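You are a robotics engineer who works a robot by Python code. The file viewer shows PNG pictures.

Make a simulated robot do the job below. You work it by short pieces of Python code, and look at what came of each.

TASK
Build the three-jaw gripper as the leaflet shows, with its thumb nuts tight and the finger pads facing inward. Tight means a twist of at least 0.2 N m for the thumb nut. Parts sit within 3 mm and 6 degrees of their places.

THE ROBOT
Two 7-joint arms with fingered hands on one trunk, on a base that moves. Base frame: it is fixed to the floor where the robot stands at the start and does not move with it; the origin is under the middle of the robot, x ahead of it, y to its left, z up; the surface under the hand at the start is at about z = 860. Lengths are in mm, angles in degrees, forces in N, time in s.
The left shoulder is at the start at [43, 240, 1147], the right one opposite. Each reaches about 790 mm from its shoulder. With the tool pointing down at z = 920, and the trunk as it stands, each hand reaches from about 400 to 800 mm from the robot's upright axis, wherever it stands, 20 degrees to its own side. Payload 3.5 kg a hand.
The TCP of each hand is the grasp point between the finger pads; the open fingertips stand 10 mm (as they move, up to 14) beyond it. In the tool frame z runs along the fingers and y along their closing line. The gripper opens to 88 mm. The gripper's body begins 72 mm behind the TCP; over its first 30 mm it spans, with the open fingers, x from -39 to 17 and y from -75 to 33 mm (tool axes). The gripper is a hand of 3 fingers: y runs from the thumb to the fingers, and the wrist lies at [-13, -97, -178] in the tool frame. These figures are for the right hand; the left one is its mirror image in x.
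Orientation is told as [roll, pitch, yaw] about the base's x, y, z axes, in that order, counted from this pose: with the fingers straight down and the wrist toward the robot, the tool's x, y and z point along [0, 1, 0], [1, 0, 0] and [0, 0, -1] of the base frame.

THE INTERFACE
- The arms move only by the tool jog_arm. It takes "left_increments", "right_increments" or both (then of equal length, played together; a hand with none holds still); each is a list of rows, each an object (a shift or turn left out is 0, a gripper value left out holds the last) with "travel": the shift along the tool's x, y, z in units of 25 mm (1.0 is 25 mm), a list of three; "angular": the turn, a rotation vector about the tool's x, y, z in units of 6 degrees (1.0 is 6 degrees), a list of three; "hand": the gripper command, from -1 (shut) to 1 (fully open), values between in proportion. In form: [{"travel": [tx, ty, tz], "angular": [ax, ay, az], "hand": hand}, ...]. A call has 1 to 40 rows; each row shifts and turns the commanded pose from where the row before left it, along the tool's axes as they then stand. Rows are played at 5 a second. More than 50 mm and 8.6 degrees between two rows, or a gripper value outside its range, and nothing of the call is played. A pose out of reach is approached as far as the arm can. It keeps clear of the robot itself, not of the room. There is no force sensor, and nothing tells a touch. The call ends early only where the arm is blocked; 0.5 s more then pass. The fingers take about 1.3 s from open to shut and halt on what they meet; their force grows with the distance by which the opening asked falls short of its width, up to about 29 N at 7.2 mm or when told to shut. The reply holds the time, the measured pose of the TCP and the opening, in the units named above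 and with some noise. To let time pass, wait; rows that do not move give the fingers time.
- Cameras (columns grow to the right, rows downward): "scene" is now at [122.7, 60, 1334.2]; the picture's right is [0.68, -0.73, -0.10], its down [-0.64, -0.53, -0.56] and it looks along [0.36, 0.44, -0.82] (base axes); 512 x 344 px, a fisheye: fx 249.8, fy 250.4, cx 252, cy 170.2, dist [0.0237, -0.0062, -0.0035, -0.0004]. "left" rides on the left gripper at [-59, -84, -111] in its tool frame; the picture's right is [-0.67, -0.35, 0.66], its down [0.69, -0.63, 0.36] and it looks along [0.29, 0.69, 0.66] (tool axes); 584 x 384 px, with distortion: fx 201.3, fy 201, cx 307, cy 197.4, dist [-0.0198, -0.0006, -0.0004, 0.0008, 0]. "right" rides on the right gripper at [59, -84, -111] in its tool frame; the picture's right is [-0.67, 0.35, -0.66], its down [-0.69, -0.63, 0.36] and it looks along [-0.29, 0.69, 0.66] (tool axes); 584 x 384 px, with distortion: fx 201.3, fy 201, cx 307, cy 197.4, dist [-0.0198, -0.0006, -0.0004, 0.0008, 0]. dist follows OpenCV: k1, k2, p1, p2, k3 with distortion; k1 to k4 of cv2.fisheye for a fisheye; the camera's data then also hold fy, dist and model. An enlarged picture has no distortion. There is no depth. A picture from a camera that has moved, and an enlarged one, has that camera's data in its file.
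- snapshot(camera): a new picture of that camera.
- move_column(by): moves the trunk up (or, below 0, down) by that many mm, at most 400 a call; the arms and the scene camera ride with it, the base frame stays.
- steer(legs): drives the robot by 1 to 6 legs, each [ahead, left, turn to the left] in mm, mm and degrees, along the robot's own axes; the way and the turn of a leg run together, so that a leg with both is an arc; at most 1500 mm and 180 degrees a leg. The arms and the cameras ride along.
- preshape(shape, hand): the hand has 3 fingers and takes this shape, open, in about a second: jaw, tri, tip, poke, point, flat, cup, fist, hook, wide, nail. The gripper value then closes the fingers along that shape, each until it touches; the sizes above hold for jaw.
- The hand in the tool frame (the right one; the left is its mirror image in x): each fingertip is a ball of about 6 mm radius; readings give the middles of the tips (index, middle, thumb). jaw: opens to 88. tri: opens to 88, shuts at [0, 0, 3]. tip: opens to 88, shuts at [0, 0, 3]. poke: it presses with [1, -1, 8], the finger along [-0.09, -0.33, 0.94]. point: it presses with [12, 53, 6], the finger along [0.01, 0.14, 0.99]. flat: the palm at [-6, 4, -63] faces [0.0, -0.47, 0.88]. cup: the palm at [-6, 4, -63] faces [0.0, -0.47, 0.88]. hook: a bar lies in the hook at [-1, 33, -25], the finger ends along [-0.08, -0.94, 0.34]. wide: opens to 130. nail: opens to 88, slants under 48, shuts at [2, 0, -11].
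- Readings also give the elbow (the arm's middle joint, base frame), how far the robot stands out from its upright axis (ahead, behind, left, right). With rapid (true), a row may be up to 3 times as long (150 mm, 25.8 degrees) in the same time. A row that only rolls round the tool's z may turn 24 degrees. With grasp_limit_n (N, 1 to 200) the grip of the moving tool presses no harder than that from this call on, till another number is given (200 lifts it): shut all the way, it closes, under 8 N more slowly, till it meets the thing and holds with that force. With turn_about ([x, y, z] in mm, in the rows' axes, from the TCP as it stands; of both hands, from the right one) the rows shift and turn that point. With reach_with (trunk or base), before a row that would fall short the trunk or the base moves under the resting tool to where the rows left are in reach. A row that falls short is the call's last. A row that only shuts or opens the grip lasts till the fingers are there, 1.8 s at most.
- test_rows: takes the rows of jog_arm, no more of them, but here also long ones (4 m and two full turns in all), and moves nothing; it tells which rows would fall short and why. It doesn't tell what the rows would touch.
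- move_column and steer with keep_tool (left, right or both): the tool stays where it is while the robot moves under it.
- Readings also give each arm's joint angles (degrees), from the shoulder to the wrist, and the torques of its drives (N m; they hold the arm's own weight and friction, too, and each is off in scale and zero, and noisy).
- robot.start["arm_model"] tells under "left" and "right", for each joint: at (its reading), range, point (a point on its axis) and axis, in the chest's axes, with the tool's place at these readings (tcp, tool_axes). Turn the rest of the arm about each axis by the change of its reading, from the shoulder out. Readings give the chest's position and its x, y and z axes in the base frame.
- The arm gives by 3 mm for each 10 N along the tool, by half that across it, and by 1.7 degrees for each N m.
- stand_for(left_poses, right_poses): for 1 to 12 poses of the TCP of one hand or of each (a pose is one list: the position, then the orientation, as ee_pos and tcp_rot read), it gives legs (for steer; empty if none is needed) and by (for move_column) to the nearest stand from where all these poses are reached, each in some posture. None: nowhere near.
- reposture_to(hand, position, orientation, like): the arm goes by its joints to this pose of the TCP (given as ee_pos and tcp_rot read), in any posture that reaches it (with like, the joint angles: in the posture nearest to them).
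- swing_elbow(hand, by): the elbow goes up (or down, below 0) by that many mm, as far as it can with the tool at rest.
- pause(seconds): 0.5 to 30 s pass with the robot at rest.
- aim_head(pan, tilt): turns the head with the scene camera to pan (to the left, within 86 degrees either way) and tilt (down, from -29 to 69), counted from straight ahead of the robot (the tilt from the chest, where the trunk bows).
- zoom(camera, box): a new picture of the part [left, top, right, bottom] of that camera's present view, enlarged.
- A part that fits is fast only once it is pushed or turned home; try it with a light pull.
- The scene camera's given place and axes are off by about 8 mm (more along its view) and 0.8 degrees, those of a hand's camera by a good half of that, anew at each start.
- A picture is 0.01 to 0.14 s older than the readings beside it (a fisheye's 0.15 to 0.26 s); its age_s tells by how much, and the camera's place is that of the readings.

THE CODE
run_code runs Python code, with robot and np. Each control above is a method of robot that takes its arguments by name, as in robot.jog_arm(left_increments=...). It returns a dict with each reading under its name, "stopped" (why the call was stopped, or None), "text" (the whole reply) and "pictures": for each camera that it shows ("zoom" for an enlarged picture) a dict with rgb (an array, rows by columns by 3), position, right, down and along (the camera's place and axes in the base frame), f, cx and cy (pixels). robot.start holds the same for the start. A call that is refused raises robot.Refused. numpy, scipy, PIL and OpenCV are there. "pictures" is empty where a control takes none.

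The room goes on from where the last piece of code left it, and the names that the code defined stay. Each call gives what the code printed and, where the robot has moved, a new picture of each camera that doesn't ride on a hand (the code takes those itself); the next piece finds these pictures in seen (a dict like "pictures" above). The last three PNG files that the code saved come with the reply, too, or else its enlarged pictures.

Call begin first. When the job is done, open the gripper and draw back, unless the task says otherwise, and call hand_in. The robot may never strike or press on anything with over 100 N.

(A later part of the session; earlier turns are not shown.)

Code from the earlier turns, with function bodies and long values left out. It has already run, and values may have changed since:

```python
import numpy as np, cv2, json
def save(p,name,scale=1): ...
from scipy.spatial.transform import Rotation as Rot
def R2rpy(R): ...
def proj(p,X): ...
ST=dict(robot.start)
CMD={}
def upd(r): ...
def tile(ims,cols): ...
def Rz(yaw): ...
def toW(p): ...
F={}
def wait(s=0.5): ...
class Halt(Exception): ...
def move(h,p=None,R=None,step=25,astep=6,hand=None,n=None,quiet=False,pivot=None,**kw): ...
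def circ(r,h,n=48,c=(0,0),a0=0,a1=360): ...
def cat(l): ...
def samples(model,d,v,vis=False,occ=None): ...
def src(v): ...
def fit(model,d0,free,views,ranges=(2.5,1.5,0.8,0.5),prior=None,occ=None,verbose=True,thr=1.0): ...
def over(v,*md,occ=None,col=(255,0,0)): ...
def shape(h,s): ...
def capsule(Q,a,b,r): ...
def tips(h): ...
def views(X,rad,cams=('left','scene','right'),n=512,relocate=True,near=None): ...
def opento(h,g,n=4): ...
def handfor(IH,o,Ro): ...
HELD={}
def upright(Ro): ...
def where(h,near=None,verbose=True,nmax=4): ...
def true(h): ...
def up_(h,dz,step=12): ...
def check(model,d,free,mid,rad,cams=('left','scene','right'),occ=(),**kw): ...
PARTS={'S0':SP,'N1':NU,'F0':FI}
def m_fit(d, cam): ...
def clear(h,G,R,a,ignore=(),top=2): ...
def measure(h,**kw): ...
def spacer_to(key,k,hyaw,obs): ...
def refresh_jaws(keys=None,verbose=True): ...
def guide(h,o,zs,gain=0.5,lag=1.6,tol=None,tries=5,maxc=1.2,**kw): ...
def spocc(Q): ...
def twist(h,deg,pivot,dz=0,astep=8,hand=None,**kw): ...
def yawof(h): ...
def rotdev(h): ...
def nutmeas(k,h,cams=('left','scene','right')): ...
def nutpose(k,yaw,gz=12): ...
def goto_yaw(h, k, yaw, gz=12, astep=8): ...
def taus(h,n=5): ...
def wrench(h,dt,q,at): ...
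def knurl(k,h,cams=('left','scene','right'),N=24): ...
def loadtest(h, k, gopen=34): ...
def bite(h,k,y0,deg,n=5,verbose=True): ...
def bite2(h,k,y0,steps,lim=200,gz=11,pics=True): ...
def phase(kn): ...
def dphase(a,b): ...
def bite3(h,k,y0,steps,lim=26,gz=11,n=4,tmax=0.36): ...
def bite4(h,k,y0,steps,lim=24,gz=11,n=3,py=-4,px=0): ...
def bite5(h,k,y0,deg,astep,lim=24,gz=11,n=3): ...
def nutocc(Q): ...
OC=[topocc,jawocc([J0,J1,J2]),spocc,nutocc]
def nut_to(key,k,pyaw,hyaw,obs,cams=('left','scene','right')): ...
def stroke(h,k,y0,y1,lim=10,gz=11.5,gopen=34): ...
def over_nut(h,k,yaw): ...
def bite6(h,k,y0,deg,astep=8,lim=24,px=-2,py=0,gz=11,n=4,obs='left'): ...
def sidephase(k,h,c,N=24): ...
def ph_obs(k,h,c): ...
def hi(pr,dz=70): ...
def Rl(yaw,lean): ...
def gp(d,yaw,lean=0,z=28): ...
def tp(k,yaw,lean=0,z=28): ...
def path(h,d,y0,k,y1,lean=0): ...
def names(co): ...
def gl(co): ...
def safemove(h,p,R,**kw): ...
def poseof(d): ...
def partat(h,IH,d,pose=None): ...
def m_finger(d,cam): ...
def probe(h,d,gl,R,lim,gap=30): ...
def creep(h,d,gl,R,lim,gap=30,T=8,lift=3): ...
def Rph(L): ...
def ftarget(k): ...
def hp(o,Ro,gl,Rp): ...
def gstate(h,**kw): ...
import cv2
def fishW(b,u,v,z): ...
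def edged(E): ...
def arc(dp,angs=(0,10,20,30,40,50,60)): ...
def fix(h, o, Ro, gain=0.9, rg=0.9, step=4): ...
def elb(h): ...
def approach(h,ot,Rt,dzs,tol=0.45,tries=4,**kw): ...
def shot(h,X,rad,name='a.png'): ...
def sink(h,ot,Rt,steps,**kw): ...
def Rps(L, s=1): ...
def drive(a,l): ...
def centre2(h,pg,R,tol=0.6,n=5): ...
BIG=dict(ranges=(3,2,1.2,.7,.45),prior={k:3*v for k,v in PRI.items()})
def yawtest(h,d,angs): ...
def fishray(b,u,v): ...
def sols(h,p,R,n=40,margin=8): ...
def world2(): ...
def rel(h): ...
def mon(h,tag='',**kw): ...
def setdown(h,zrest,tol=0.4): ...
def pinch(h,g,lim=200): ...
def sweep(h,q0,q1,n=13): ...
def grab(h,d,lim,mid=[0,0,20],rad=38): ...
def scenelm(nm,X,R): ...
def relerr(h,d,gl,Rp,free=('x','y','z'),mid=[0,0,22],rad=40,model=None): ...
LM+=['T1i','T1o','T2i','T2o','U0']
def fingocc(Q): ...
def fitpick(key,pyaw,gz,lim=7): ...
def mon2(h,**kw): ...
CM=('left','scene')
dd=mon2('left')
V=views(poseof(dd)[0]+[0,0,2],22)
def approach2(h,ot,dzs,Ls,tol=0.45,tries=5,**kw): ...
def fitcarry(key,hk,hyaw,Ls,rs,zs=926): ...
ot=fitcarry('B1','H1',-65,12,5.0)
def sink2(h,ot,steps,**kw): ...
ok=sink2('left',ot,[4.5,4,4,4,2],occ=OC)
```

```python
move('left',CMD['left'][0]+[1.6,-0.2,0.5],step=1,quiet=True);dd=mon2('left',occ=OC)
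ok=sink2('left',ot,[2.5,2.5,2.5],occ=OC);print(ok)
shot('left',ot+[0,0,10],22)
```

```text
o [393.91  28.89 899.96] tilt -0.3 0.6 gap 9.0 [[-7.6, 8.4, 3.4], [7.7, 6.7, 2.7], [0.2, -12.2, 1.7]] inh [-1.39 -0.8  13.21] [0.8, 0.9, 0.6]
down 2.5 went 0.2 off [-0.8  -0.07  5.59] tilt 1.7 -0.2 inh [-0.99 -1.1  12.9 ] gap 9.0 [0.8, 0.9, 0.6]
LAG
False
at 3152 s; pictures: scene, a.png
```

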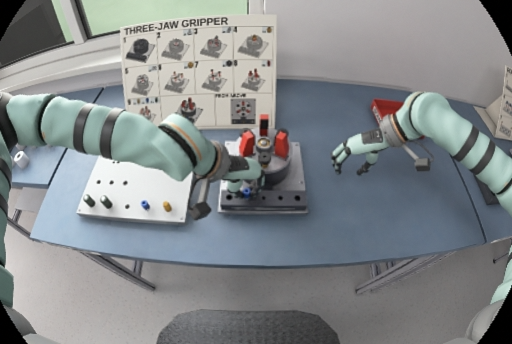

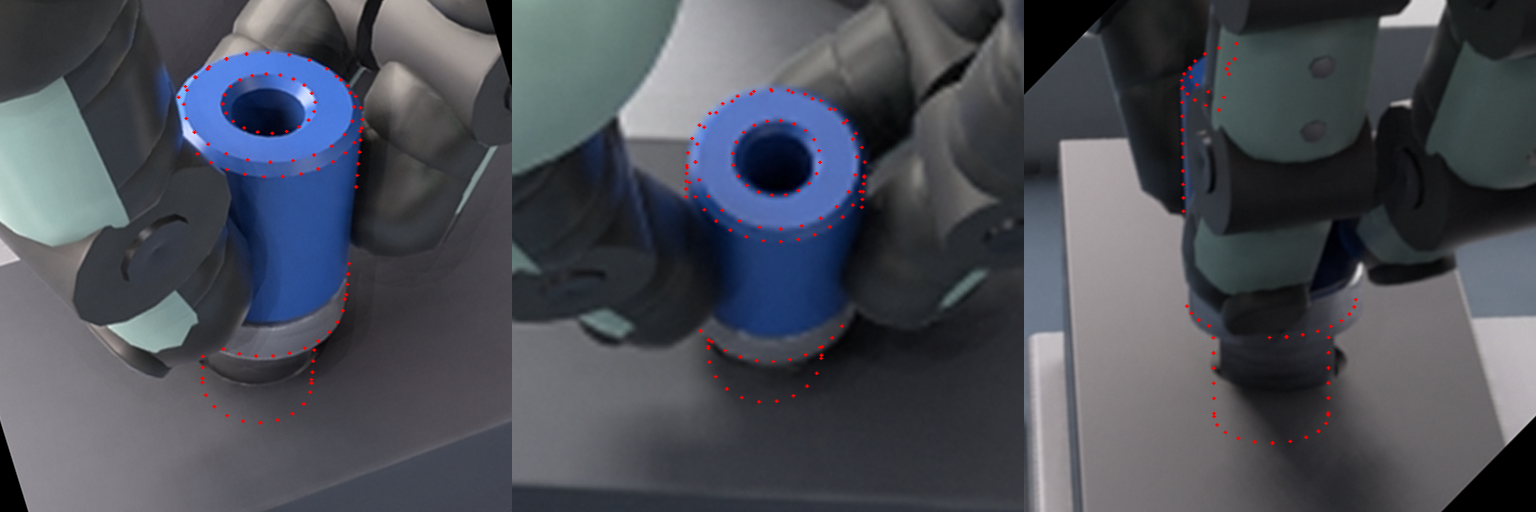

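```python
up_('left',1.5,step=1.5);opento('left',26,n=3);wait();up_('left',35,step=6)
d_,ims=check(m_fit,dict(HELD['left']['d'],Ls=0),['x','y','z','rx','ry'],[0,0,8],22,occ=OC,ranges=(3,2,1.2,.7,.45));print(poseof(d_)[0]-ot)
save(tile(ims,3),'a.png')
```

```text
{'x': 394.38, 'y': 28.61, 'z': 899.62, 'rx': 1.27, 'ry': 0.5} inliers [(110, 124), (106, 125), (101, 114)]
[-0.27 -0.06  5.46]
at 3157 s; pictures: scene, a.png
```

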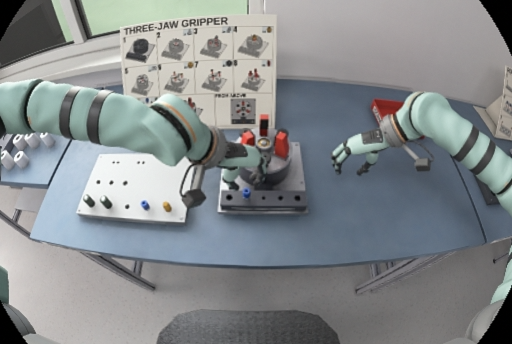

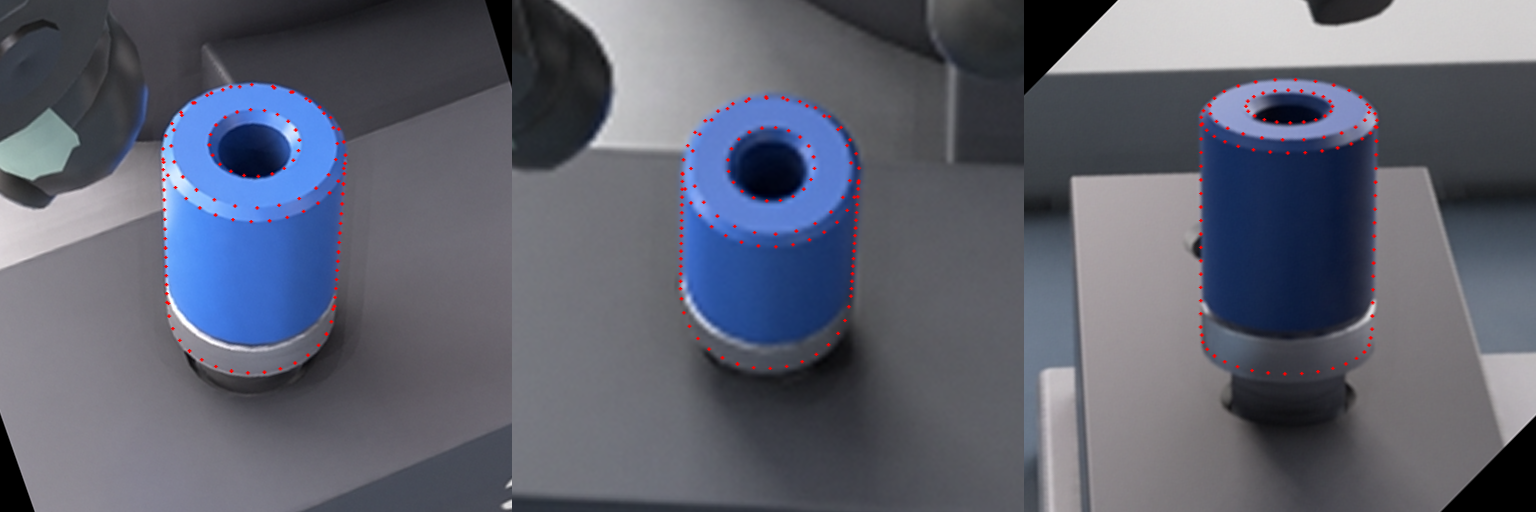

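```python
PARTS['B1']=d_
up_('left',25);shape('left','poke');wait();print(ST['left_fingertips'],ST['left_finger_gap'])
def Rpoke(h,yaw,frac=0.7):
    f=np.array([0.09 if h=='left' else -0.09,-0.33,0.94]);f/=np.linalg.norm(f);ax=np.cross(f,[0,0,1.]);ang=np.arcsin(np.linalg.norm(ax))
    return Rz(yaw)@Rot.from_rotvec(ax/np.linalg.norm(ax)*ang*frac).as_matrix()
R=Rpoke('left',-55);print(R@[0.09,-0.33,0.94],R2rpy(R))
tipc=np.array(ST['left_fingertips'][0]);top=poseof(d_)[0]+[0,0,d_['H']]
safemove('left',top+[0,0,25]-R@tipc,R,quiet=True);p,Rr=where('left',top);print(p+Rr@tipc-top,elb('left'))
V=views(top+[0,0,20],45);save(tile([v['rgb'] for v in V],3),'a.png')
```

```text
[[-2.3, 0.7, 2.6], [7.7, -3.7, -38.5], [-6.1, -3.7, -34.0]] 0.1
[-0.04  0.1  -0.99] [ -3.75 -13.49 -54.56]
left true [396.76  31.72 947.81] true-cmd [ 1.08  0.63 -0.72] dt [-0.11  0.24  0.92] rot [ -3.66 -13.49 -54.66]
[ 1.1   0.67 24.25] (array([ 305.,  435., 1163.]), 303)
at 3162 s; pictures: scene, a.png
```

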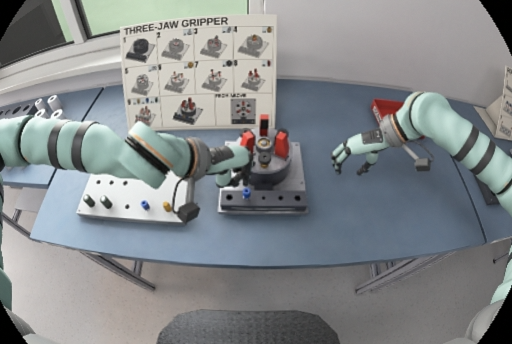

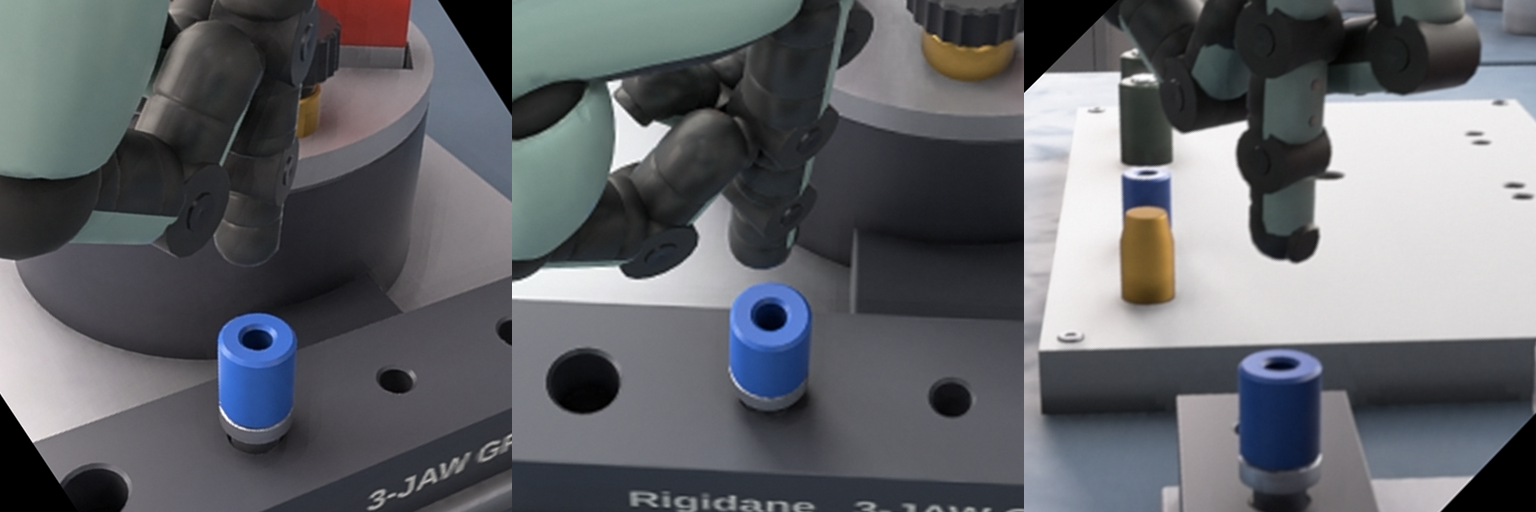

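```python
def fitz(h,key):
    d0=PARTS[key];Hh=max(d0['H'],d0['Hk']);o=poseof(d0)[0];V=views(o+[0,0,Hh/2-2],Hh*0.55+8,near=o);t=tips(h)[0]
    oc=[lambda Q:capsule(Q,t,t+[0,0,60],8.5)]+OC;best=None
    for dz in (0,-1.5,-3,-4.5):
        if d0['z']+dz<893.2: continue
        q=fit(m_fit,dict(d0,z=d0['z']+dz,Ls=0),['x','y','z','rx','ry'],V,ranges=(1.2,.7,.45),occ=oc,verbose=False,prior={'x':.5,'y':.5,'z':1.5,'rx':1.5,'ry':1.5});s=sum(a for a,b in q['_inl'])
        if best is None or s>best[0]: best=(s,q)
    PARTS[key]=best[1];return best[1],[over(v,(m_fit,best[1]),occ=oc) for v in V]
def press(h,key,hk,yaw,step=2.0,fmax=40,nmax=14):
    d=PARTS[key];top=poseof(d)[0]+[0,0,max(d['H'],d['Hk'])];R=Rpoke(h,yaw);tipc=np.array(ST[h+'_fingertips'][0]);aimp=top+[0,0,9]-R@[0,1.0,0]
    safemove(h,aimp+[0,0,12]-R@tipc,R,quiet=True)
    for i in range(4):
        p,Rr=where(h,top,False);e=p+Rr@tipc-aimp
        if np.linalg.norm(e)<0.9: break
        move(h,CMD[h][0]-e*[.75,.75,1],step=4,quiet=True)
    print('e',e);B=taus(h,3)[0];z0=CMD[h][0][2];still=0
    for i in range(nmax):
        up_(h,-step,step=1.0);t=taus(h,2);w=wrench(h,t[0]-B,t[1],top);q,ims=fitz(h,key);p,Rr=true(h);tp_=p+Rr@np.array(ST[h+'_fingertips'][0])
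        print('cmd %.1f'%(CMD[h][0][2]-z0),'F',np.round(w[:3],0),'fit off',poseof(q)[0]-F[hk],'tilt %.1f %.1f'%(q['rx'],q['ry']),'tip-top',tp_-poseof(q)[0]-[0,0,max(d['H'],d['Hk'])],[round(a/max(b_,1),1) for a,b_ in q['_inl']])
        if -w[2]>fmax or np.linalg.norm((tp_-top)[:2])>4.5: break
        if q['z']-F[hk][2]<0.5:
            still+=1
            if still>=2: break
    save(tile(ims,3),'a.png');return w
w=press('left','B1','H1',-55)
```

```text
e [ 0.42 -0.45 -0.24]
cmd -2.0 F [-0.  0.  0.] fit off [-0.3  -0.2   5.43] tilt 1.2 0.6 tip-top [-0.08  1.11  7.02] [0.8, 0.9, 0.9]
cmd -3.9 F [ 0.  1. -2.] fit off [ 0.02 -0.22  0.79] tilt 1.2 0.4 tip-top [-1.49  0.45  8.55] [0.6, 0.7, 0.7]
cmd -5.9 F [-0.  0. -4.] fit off [ 0.03 -0.34 -0.15] tilt 2.4 -0.3 tip-top [-1.44  1.42  9.53] [0.6, 0.7, 0.6]
cmd -7.9 F [ 0.  1. -7.] fit off [ 0.14 -0.37  0.62] tilt 2.8 0.2 tip-top [-1.84  0.47  7.92] [0.7, 0.7, 0.6]
cmd -9.8 F [ 1. -1. -9.] fit off [ 0.1  -0.18 -0.1 ] tilt 4.7 1.3 tip-top [0.08 0.38 8.47] [0.6, 0.7, 0.6]
at 3175 s; pictures: scene, a.png
```

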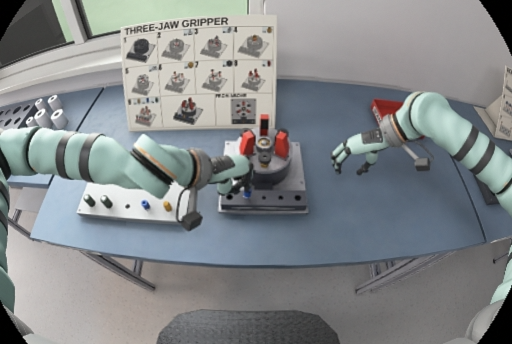

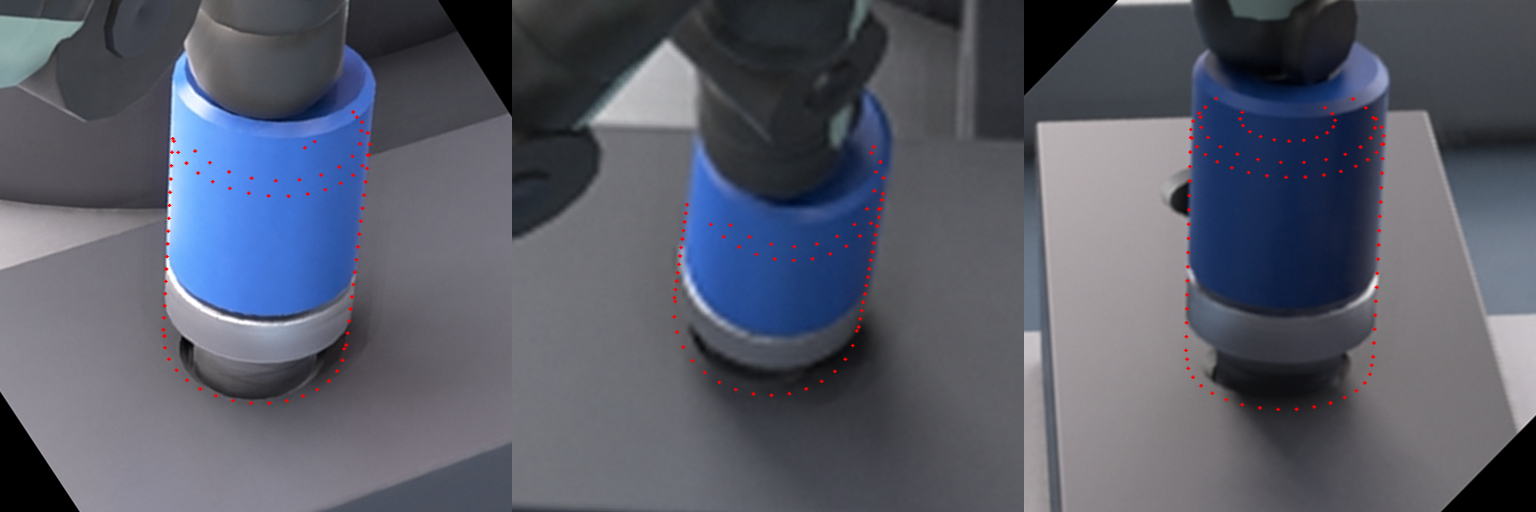

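```python
def fitz(h,key,verbose=False):
    d0=PARTS[key];Hh=max(d0['H'],d0['Hk']);o=poseof(d0)[0];V=views(np.array([o[0],o[1],897+Hh/2-2]),Hh*0.55+8,near=o);t=tips(h)[0]
    oc=[lambda Q:capsule(Q,t,t+[0,0,60],7.5)]+OC;best=None
    for z in np.arange(0,7.1,1.4):
        q=fit(m_fit,dict(d0,z=894.15+z,Ls=0),['x','y','z','rx','ry'],V,ranges=(1.0,.5),occ=oc,verbose=False,prior={'x':.5,'y':.5,'z':1.,'rx':1.5,'ry':1.5},thr=2.0);s=sum(a for a,b in q['_inl'])
        if verbose: print('   ',z,round(q['z']-894.15,2),s)
        if best is None or s>best[0]: best=(s,q)
    PARTS[key]=best[1];return best[1],[over(v,(m_fit,best[1]),occ=oc) for v in V]
q,ims=fitz('left','B1',True);print(poseof(q)[0]-F['H1'],q['rx'],q['ry']);print(tips('left')[0]-F['H1'],ST['left_fingertips'],true('left')[0]-CMD['left'][0])
save(tile(ims,3),'a.png')
```

```text
0.0 0.27 159
    1.4 1.49 149
    2.8 3.72 171
    4.199999999999999 4.83 170
    5.6 4.89 166
    7.0 7.71 149
[ 0.25 -0.54  3.71] 4.631375062774578 1.3496226078698252
[ 0.18  0.2  30.34] [[-0.3, 2.5, 3.1], [7.7, -3.7, -38.5], [-5.1, -3.1, -35.1]] [-0.42  1.38  4.11]
at 3175 s; pictures: a.png
```

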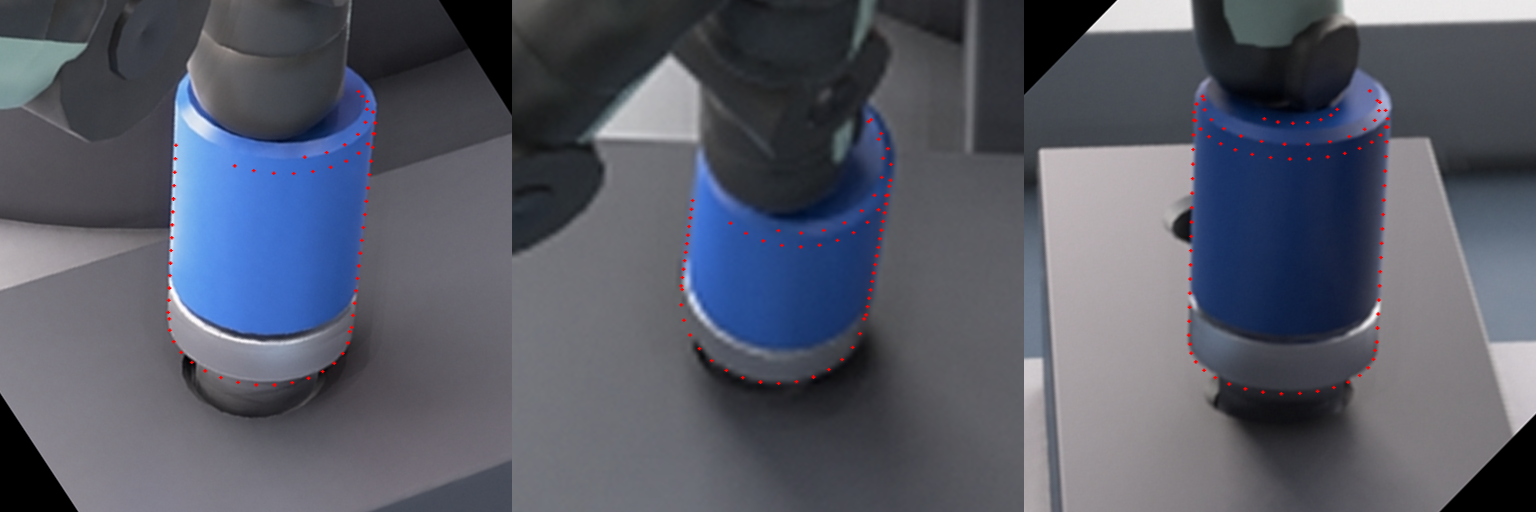

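```python
def m_rings(d,cam):
    R,h1,rt,Hh=d['R'],d['h1'],d['rt'],d['H'];E=[circ(R-.1,0.4,48),circ(rt,Hh,48)]
    if Hh-h1<3: E.append(circ(R,h1,48))
    if d.get('hc'): E.append(circ(R,d['hc'],48))
    return cat(E),m_fit(d,cam)[1]
def zscan(d,V,oc,zs=np.arange(-0.6,7.6,0.15)):
    o,R=poseof(d);S_=np.zeros(len(zs))
    for v in V:
        v=src(v);im=np.sqrt(cv2.GaussianBlur(v['rgb'].astype(np.float32),(0,0),1.0)+4);PW,TW,m=samples(m_rings,d,v,True,oc)
        if not m.any(): continue
        for i,z in enumerate(zs):
            P=PW[m]+R[:,2]*(894.15+z-o[2])/R[2,2];uv=proj(v,P);t=proj(v,P+TW[m]*.1)-uv;t/=np.linalg.norm(t,axis=1)[:,None];n=np.c_[-t[:,1],t[:,0]];sc=np.linalg.norm(proj(v,P+[0,0,.25])-uv,axis=1).mean()+.5
            f=lambda U:cv2.remap(im,U[None,:,0].astype(np.float32),U[None,:,1].astype(np.float32),cv2.INTER_LINEAR,borderMode=cv2.BORDER_REPLICATE)[0]
            S_[i]+=(np.sqrt(np.linalg.norm(f(uv+n*sc)-f(uv-n*sc),axis=1))*np.abs(n@[0,1.] if False else 1)).sum()
    return zs[S_.argmax()],S_
def fitz(h,key):
    d0=PARTS[key];Hh=max(d0['H'],d0['Hk']);o=poseof(d0)[0];V=views(np.array([o[0],o[1],897+Hh/2-2]),Hh*0.55+8,near=o);t=tips(h)[0]
    oc=[lambda Q:capsule(Q,t,t+[0,0,60],7.5)]+OC;q=dict(d0,Ls=0)
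    for i in range(2):
        z,S_=zscan(q,V,oc);o,R=poseof(q);o=o+R[:,2]*(894.15+z-o[2])/R[2,2];q.update(x=o[0],y=o[1],z=o[2])
        q=fit(m_fit,q,['x','y','z','rx','ry'],V,ranges=(1.5,.8,.45) if i==0 else (.7,.45),occ=oc,verbose=False,prior={'x':.5,'y':.5,'z':.15,'rx':1.5,'ry':1.5})
    PARTS[key]=q;return q,[over(v,(m_fit,q),occ=oc) for v in V]
for k in ('B0','B1'): PARTS[k]['hc']=4.0
def pressmore(h,key,hk,B,step=2.0,fmax=40,nmax=8):
    still=0
    for i in range(nmax):
        q=PARTS[key];o,R=poseof(q);Hh=max(q['H'],q['Hk']);top=o+R[:,2]*Hh;c=np.clip(0.5*(F[hk]-top)[:2],-1,1)
        move(h,CMD[h][0]+[c[0],c[1],-step],step=1.0,quiet=True);t=taus(h,2);w=wrench(h,t[0]-B,t[1],top);q,ims=fitz(h,key);p,Rr=true(h);tp_=p+Rr@np.array(ST[h+'_fingertips'][0]);o,R=poseof(q)
        print('give %.1f'%(p-CMD[h][0])[2],'F',np.round(w[:3],0),'fit off',o-F[hk],'tilt %.1f %.1f'%(q['rx'],q['ry']),'tip-top',tp_-o-R[:,2]*Hh,ST[h+'_fingertips'][0])
        if -w[2]>fmax or np.linalg.norm((tp_-o-R[:,2]*Hh)[:2])>4.5: break
        if q['z']-F[hk][2]<0.5:
            still+=1
            if still>=2: break
    save(tile(ims,3),'a.png');return w
q,ims=fitz('left','B1');print(poseof(q)[0]-F['H1'],q['rx'],q['ry'])
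up_('left',8,step=2);B=taus('left',4)[0];q,ims=fitz('left','B1');print('unloaded',poseof(q)[0]-F['H1'],q['rx'],q['ry'],tips('left')[0]-F['H1'],ST['left_fingertips'][0])
move('left',CMD['left'][0]+[-0.3,1.0,-4],step=2,quiet=True)
w=pressmore('left','B1','H1',B,nmax=7)
```

```text
[ 0.12 -0.65  4.92] 4.53265637395004 2.0464650378806506
unloaded [ 0.2  -0.35  5.01] 2.7370394562661198 2.573475111616464 [-2.51  0.55 34.17] [-2.5, -0.8, 1.6]
give 1.7 F [ 0.  0. -7.] fit off [-0.39 -0.15  4.25] tilt 1.9 1.9 tip-top [-2.95  3.91  4.19] [-1.5, -0.8, 2.0]
at 3181 s; pictures: scene, a.png
```

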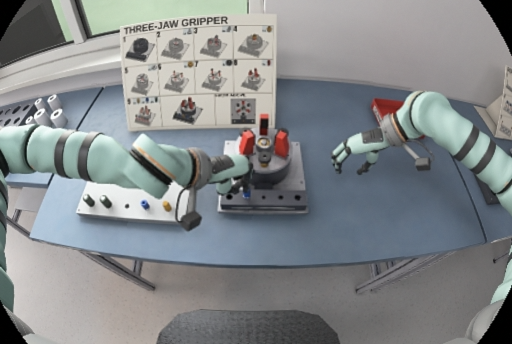

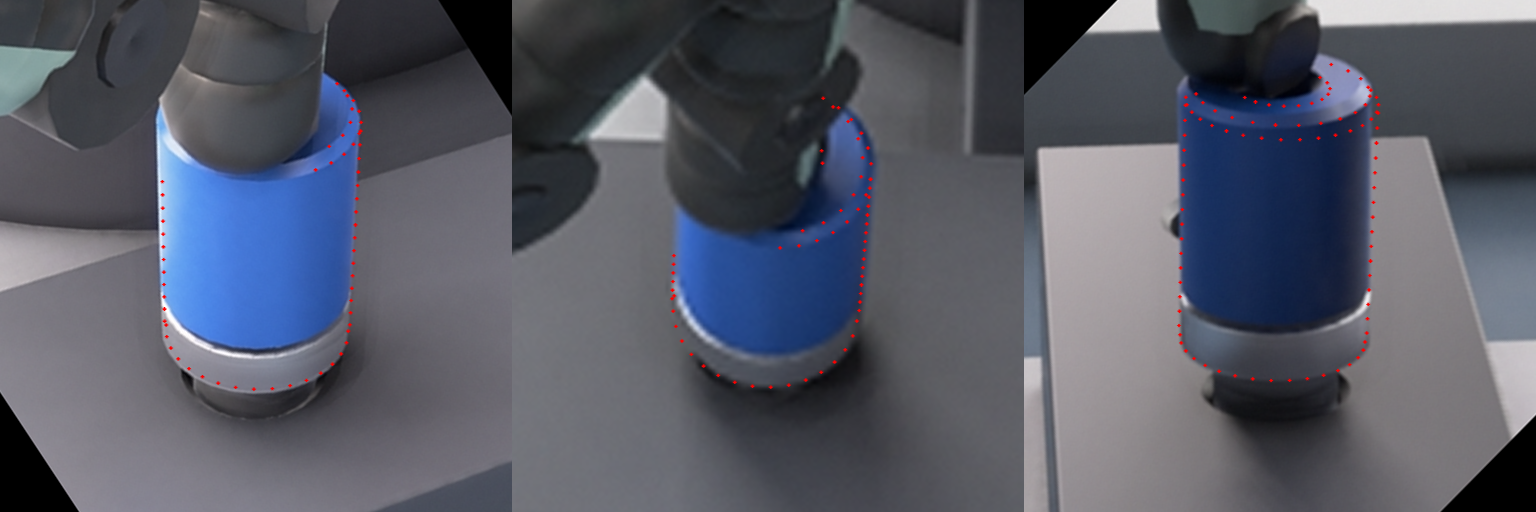

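```python
def presspose(h,key,yaw,frac=1.05,off=(0,0,0)):
    d=PARTS[key];o,Ro=poseof(d);top=o+Ro[:,2]*max(d['H'],d['Hk']);R=Rpoke(h,yaw,frac);aimp=top+[0,0,8.5]+R@np.array(off,float)
    safemove(h,aimp+[0,0,10]-R@np.array(ST[h+'_fingertips'][0]),R,quiet=True);T_=[]
    for i in range(5):
        p,Rr=where(h,top,False);T_.append(ST[h+'_fingertips'][0]);e=p+Rr@np.mean(T_,0)-aimp
        if np.linalg.norm(e)<0.8: break
        move(h,CMD[h][0]-e*[.7,.7,1],step=4,quiet=True)
    print('e',e,np.mean(T_,0));return taus(h,4)[0]
up_('left',10,step=3);q,ims=fitz('left','B1');print('unloaded',poseof(q)[0]-F['H1'],q['rx'],q['ry'])
B=presspose('left','B1',-55,off=(0,-1.0,0))
w=pressmore('left','B1','H1',B,step=3,nmax=8,fmax=32)
```

```text
unloaded [-0.31 -0.    4.64] 0.9713733715800246 0.22100750983930614
e [-0.22 -0.02 -0.1 ] [-1.3  0.5  2.8]
give -0.9 F [-0.  0. -0.] fit off [-0.32 -0.11  4.71] tilt 0.6 0.3 tip-top [-0.1   1.1   5.88] [-1.3, 0.5, 2.8]
give 0.2 F [-0.  1. -2.] fit off [ 0.05 -0.26  4.8 ] tilt 0.8 1.7 tip-top [-1.06  0.59  4.1 ] [-1.8, 0.7, 2.7]
give 2.1 F [-2.  3. -8.] fit off [-0.8   0.39  3.45] tilt -2.2 -1.3 tip-top [-3.16  3.04  5.04] [-3.2, -5.7, -0.3]
give 4.9 F [ -2.   3. -12.] fit off [-0.79  0.24  4.03] tilt -1.5 -4.4 tip-top [-2.66  2.68  4.31] [-3.0, -5.1, -0.1]
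give 4.4 F [ -1.   2. -12.] fit off [-0.46  0.16  0.57] tilt -0.5 -2.6 tip-top [-2.49  1.99  4.33] [-3.3, -4.1, 0.1]
give 7.1 F [ -1.   2. -16.] fit off [-0.25  0.11  0.38] tilt 0.3 -2.0 tip-top [-3.31  2.39  3.44] [-3.4, -4.4, 0.9]
give 10.1 F [ -3.   3. -23.] fit off [-0.26  0.2   0.35] tilt 0.3 -1.4 tip-top [-1.84  2.58  3.93] [-3.4, -4.7, 0.2]
at 3206 s; pictures: scene, a.png
```

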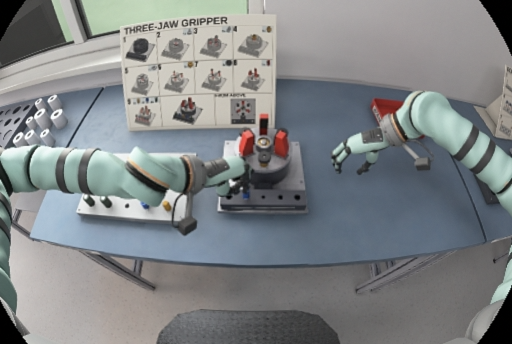

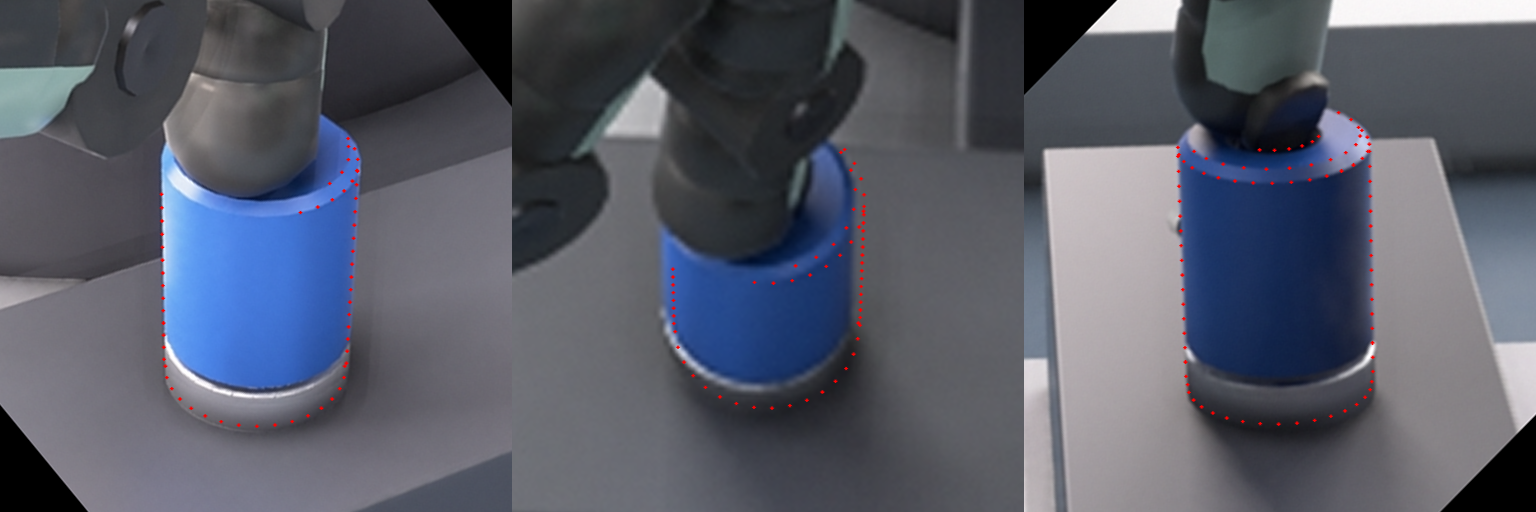

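```python
up_('left',14,step=3);up_('left',40,step=10);q,ims=fitz('left','B1');print('seated',poseof(q)[0]-F['H1'],q['rx'],q['ry']);save(tile(ims,3),'b.png')
safemove('left',(380,150,990),Rz(-30),quiet=True);shape('left','tri')
dd=fitpick('Y',-20,10.5)
up_('left',6,step=2);mon2('left',cams=CM);up_('left',12,step=3);mon2('left',cams=CM);up_('left',22,step=5);dd=mon2('left')
V=views(poseof(dd)[0]+[0,0,2],22);save(tile([over(v,(m_fit,dict(dd,Ls=12,rs=3.5))) for v in V],3),'a.png')
```

```text
seated [-0.08  0.36  0.6 ] -2.179779625277842 -0.8163665264576708
{'x': 373.8, 'y': 194.36} inliers [(76, 83), (80, 85)]
{'x': 373.86, 'y': 194.42} inliers [(72, 84), (82, 85)]
grasp err [ 0.14  0.05 -0.27] tries 4 bias [ 0.46 -0.06 -0.38]
gap 8.8 tips [[-7.4, 11.0, 2.9], [7.0, 11.1, 2.8], [-0.4, -9.9, 1.6]]
(array([163., 487., 976.]), 159)
part [374.35 193.87 878.36] tilt 0.6 3.3 yaw 0.0 inh [-0.21  1.9  12.43] hand-cmd [ 0.21 -0.02 -0.61] [(47, 50), (45, 51), (56, 60)] gap 8.8
o [374.52 194.09 884.2 ] tilt -0.0 4.2 gap 8.8 [[-7.4, 11.0, 2.9], [8.0, 11.3, 3.7], [-0.4, -9.9, 1.6]] inh [-0.09  2.21 12.77] [0.9, 0.9]
o [375.59 194.62 896.  ] tilt -0.0 4.2 gap 8.8 [[-7.4, 11.0, 2.9], [8.0, 11.3, 3.7], [-0.4, -9.9, 1.6]] inh [-0.11  2.3  12.82] [0.9, 0.9]
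o [374.67 193.3  919.11] tilt 0.7 2.3 gap 10.2 [[-6.8, 9.7, 2.8], [7.7, 10.2, 1.8], [-0.2, -11.2, 1.2]] inh [-0.39  1.45 12.13] [0.9, 0.9, 0.8]
at 3230 s; pictures: scene, b.png, a.png
```

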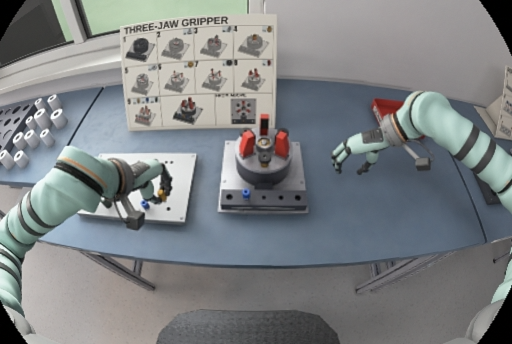

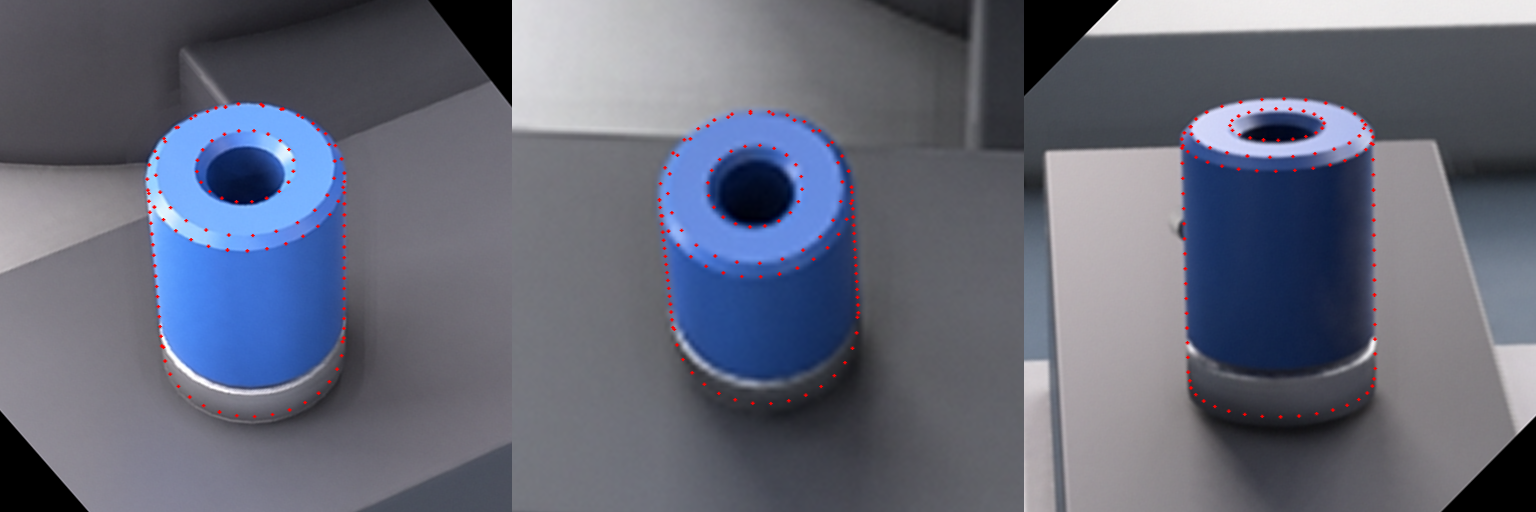

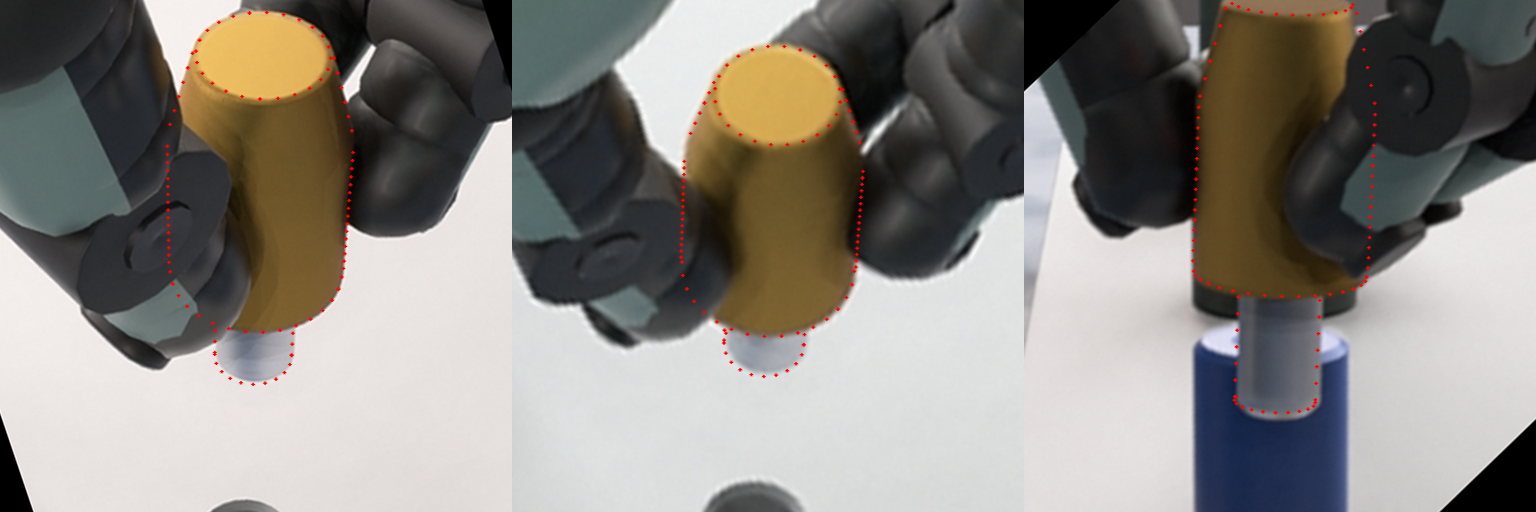

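```python
def elbowup(h,z=1080):
    E=toW(ST[h+'_elbow'])
    if E[2]<z-30: o_=upd(robot.swing_elbow(hand=h,by=float(z-E[2])));print('swing',o_['stopped'],elb(h))
elbowup('left')
print(clear('left',F['H2']+[0,0,16],Rz(-55),17,ignore=('Y','manifold','bench'),top=3))
ot=fitcarry('Y','H2',-55,12,3.5,zs=935)
ok=approach2('left',ot,[20,14.3],12,occ=OC);print(ok,elb('left'))
shot('left',ot+[0,0,10],22)
```

```text
swing None (array([ 206.,  513., 1075.]), 225)
[('B1', 7.5), ('cover', 9.1), ('N2', 15.5)]
(array([289., 333., 975.]), 115)
o [395.74  -7.71 933.75] tilt -0.7 -2.6 gap 8.0 [[-6.8, 9.7, 2.8], [8.6, 11.5, 2.8], [-0.3, -9.8, 3.6]] inh [ 0.28  2.59 12.8 ] [0.8, 0.7, 0.9]
dz 20 err [ 1.71 -0.05  0.09] tilt 0.1 -1.4 inh [ 0.33  2.54 12.78] gap 8.0 [0.7, 0.7, 1.0]
dz 14.3 err [-0.45 -0.49 -0.09] tilt 0.1 -1.0 inh [ 0.43  2.54 12.8 ] gap 8.0 [0.7, 0.8, 0.9]
dz 14.3 err [-0.82 -0.05  0.7 ] tilt -0.2 -0.5 inh [ 0.4   2.56 12.78] gap 8.0 [0.7, 0.7, 0.9]
dz 14.3 err [0.18 0.04 0.17] tilt -0.0 -0.7 inh [ 0.35  2.52 12.71] gap 8.0 [0.7, 0.7, 0.9]
True (array([282., 333., 965.]), 105)
at 3243 s; pictures: scene, a.png
```

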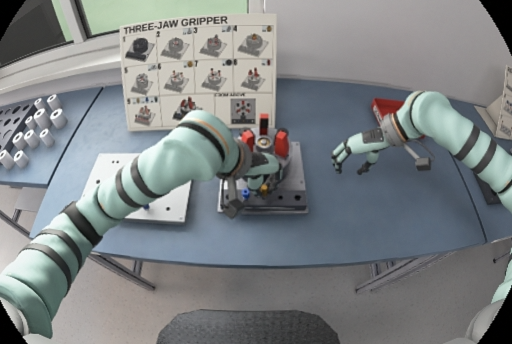

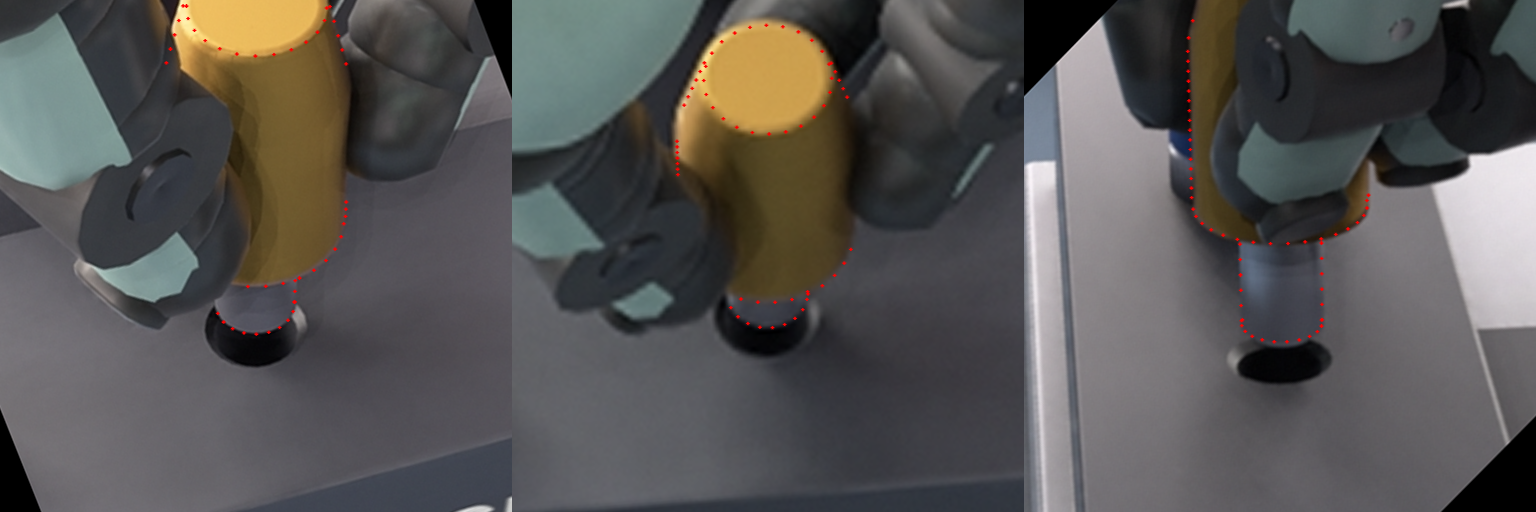

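```python
ok=sink2('left',ot,[4.5,3,2.5,2.5,2.5],occ=OC);print(ok,elb('left'))
dd=HELD['left']['d'];assert dd['z']-ot[2]<7.5
up_('left',0.8,step=1.5);opento('left',25,n=3);wait();up_('left',38,step=6);elbowup('left',1100)
PARTS['Y']=dict(dd,Ls=0);q,ims=fitz('left','Y');print(poseof(q)[0]-ot,q['rx'],q['ry'])
save(tile(ims,3),'a.png')
```

```text
down 4.5 went 5.2 off [0.61 0.22 9.27] tilt -0.6 2.0 inh [ 0.21  2.62 12.89] gap 7.6 [0.6, 0.8, 0.9]
down 3.0 went 2.6 off [0.52 0.23 6.63] tilt -1.0 2.6 inh [ 0.    2.64 12.93] gap 7.4 [0.6, 0.7, 0.9]
down 2.5 went 3.2 off [0.4  0.21 3.44] tilt -0.7 3.4 inh [-0.15  2.47 12.94] gap 7.2 [0.7, 0.7, 0.9]
down 2.5 went 1.8 off [0.13 0.27 1.63] tilt -0.4 1.2 inh [-0.03  2.49 12.77] gap 7.9 [0.8, 0.8, 0.8]
down 2.2 went 1.8 off [ 0.2  -0.05 -0.22] tilt 0.4 -0.0 inh [ 0.22  2.31 12.43] gap 8.5 [0.6, 0.7, 0.8]
True (array([272., 335., 955.]), 95)
swing None (array([ 333.,  373., 1099.]), 239)
[ 0.28  0.21 -0.06] 0.5093345705918102 -0.36834462293763603
at 3255 s; pictures: scene, a.png
```

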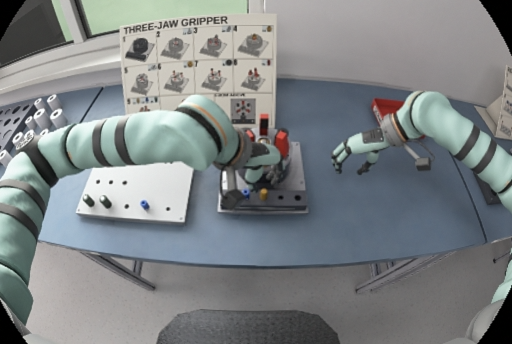

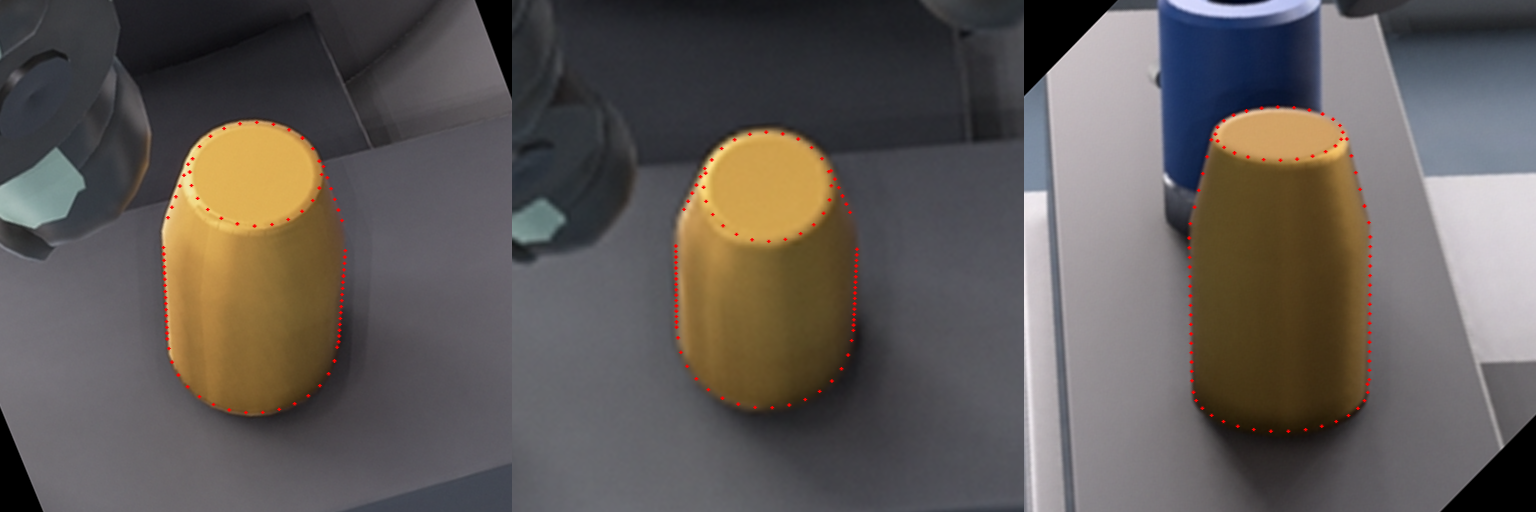

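```python
safemove('left',(380,150,990),Rz(-35),quiet=True);elbowup('left',1150)
dd=fitpick('B0',-25,13)
up_('left',6,step=2);mon2('left',cams=CM);up_('left',12,step=3);dd=mon2('left',cams=CM)
print(clear('left',F['H3']+[0,0,17],Rz(-35),17,ignore=('B0','manifold','bench'),top=3));elbowup('left',1150)
ot=fitcarry('B0','H3',-35,12,5.0,zs=937)
ok=approach2('left',ot,[20,14.3],12,occ=OC);print(ok,elb('left'))
shot('left',ot+[0,0,10],22)
```

```text
{'x': 374.95, 'y': 244.63} inliers [(115, 125), (95, 125)]
{'x': 375.0, 'y': 244.42} inliers [(115, 124), (110, 125)]
grasp err [0.65 0.37 0.26] tries 4 bias [ 0.4  -0.24 -0.89]
gap 8.0 tips [[-7.7, 10.1, 3.0], [7.7, 9.4, 3.1], [-0.2, -10.1, 1.5]]
(array([ 160.,  546., 1143.]), 305)
part [375.   243.78 879.25] tilt 1.5 4.5 yaw -0.0 inh [-1.17  0.87 14.76] hand-cmd [ 0.95  0.07 -0.46] [(74, 85), (76, 97), (63, 94)] gap 8.0
o [375.06 243.76 885.73] tilt 1.4 4.3 gap 8.0 [[-7.7, 10.1, 3.0], [7.7, 9.4, 3.1], [-0.2, -10.1, 1.5]] inh [-1.18  0.95 14.68] [0.8, 0.9]
o [374.38 244.38 897.82] tilt 2.7 3.0 gap 7.0 [[-7.1, 9.7, 4.7], [7.7, 9.4, 3.1], [-0.2, -10.1, 1.5]] inh [-0.4   0.85 14.69] [0.8, 0.9]
[('cover', 14.3), ('Y', 14.7), ('FJ2', 26.3)]
(array([ 348.,  319., 1093.]), 233)
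o [394.69 -42.74 935.07] tilt -3.5 1.4 gap 7.6 [[-5.7, 9.8, 2.8], [8.5, 9.1, 4.2], [-0.6, -11.1, 1.9]] inh [-1.03  1.   15.13] [0.8, 0.7, 0.7]
dz 20 err [ 0.8  -0.36  1.56] tilt -0.1 -1.5 inh [-0.38  1.29 14.65] gap 8.4 [0.8, 0.6, 0.8]
dz 14.3 err [ 0.73 -0.23 -0.6 ] tilt 0.1 -0.8 inh [-0.37  1.26 14.7 ] gap 8.4 [0.8, 0.6, 0.8]
dz 14.3 err [-0.58  0.61 -0.32] tilt -0.7 0.4 inh [-0.55  1.21 14.96] gap 8.0 [0.8, 0.7, 0.8]
dz 14.3 err [-0.61  0.58 -0.34] tilt -0.7 0.4 inh [-0.56  1.24 15.  ] gap 8.0 [0.8, 0.7, 0.8]
dz 14.3 err [ 0.87 -0.43 -0.17] tilt -1.1 -1.1 inh [-0.83  1.34 15.19] gap 6.7 [0.8, 0.7, 0.8]
dz 14.3 err [ 0.94 -0.58 -0.15] tilt -1.1 -1.3 inh [-0.88  1.36 15.15] gap 6.7 [0.8, 0.7, 0.8]
False (array([ 346.,  315., 1082.]), 222)
at 3287 s; pictures: scene, a.png
```

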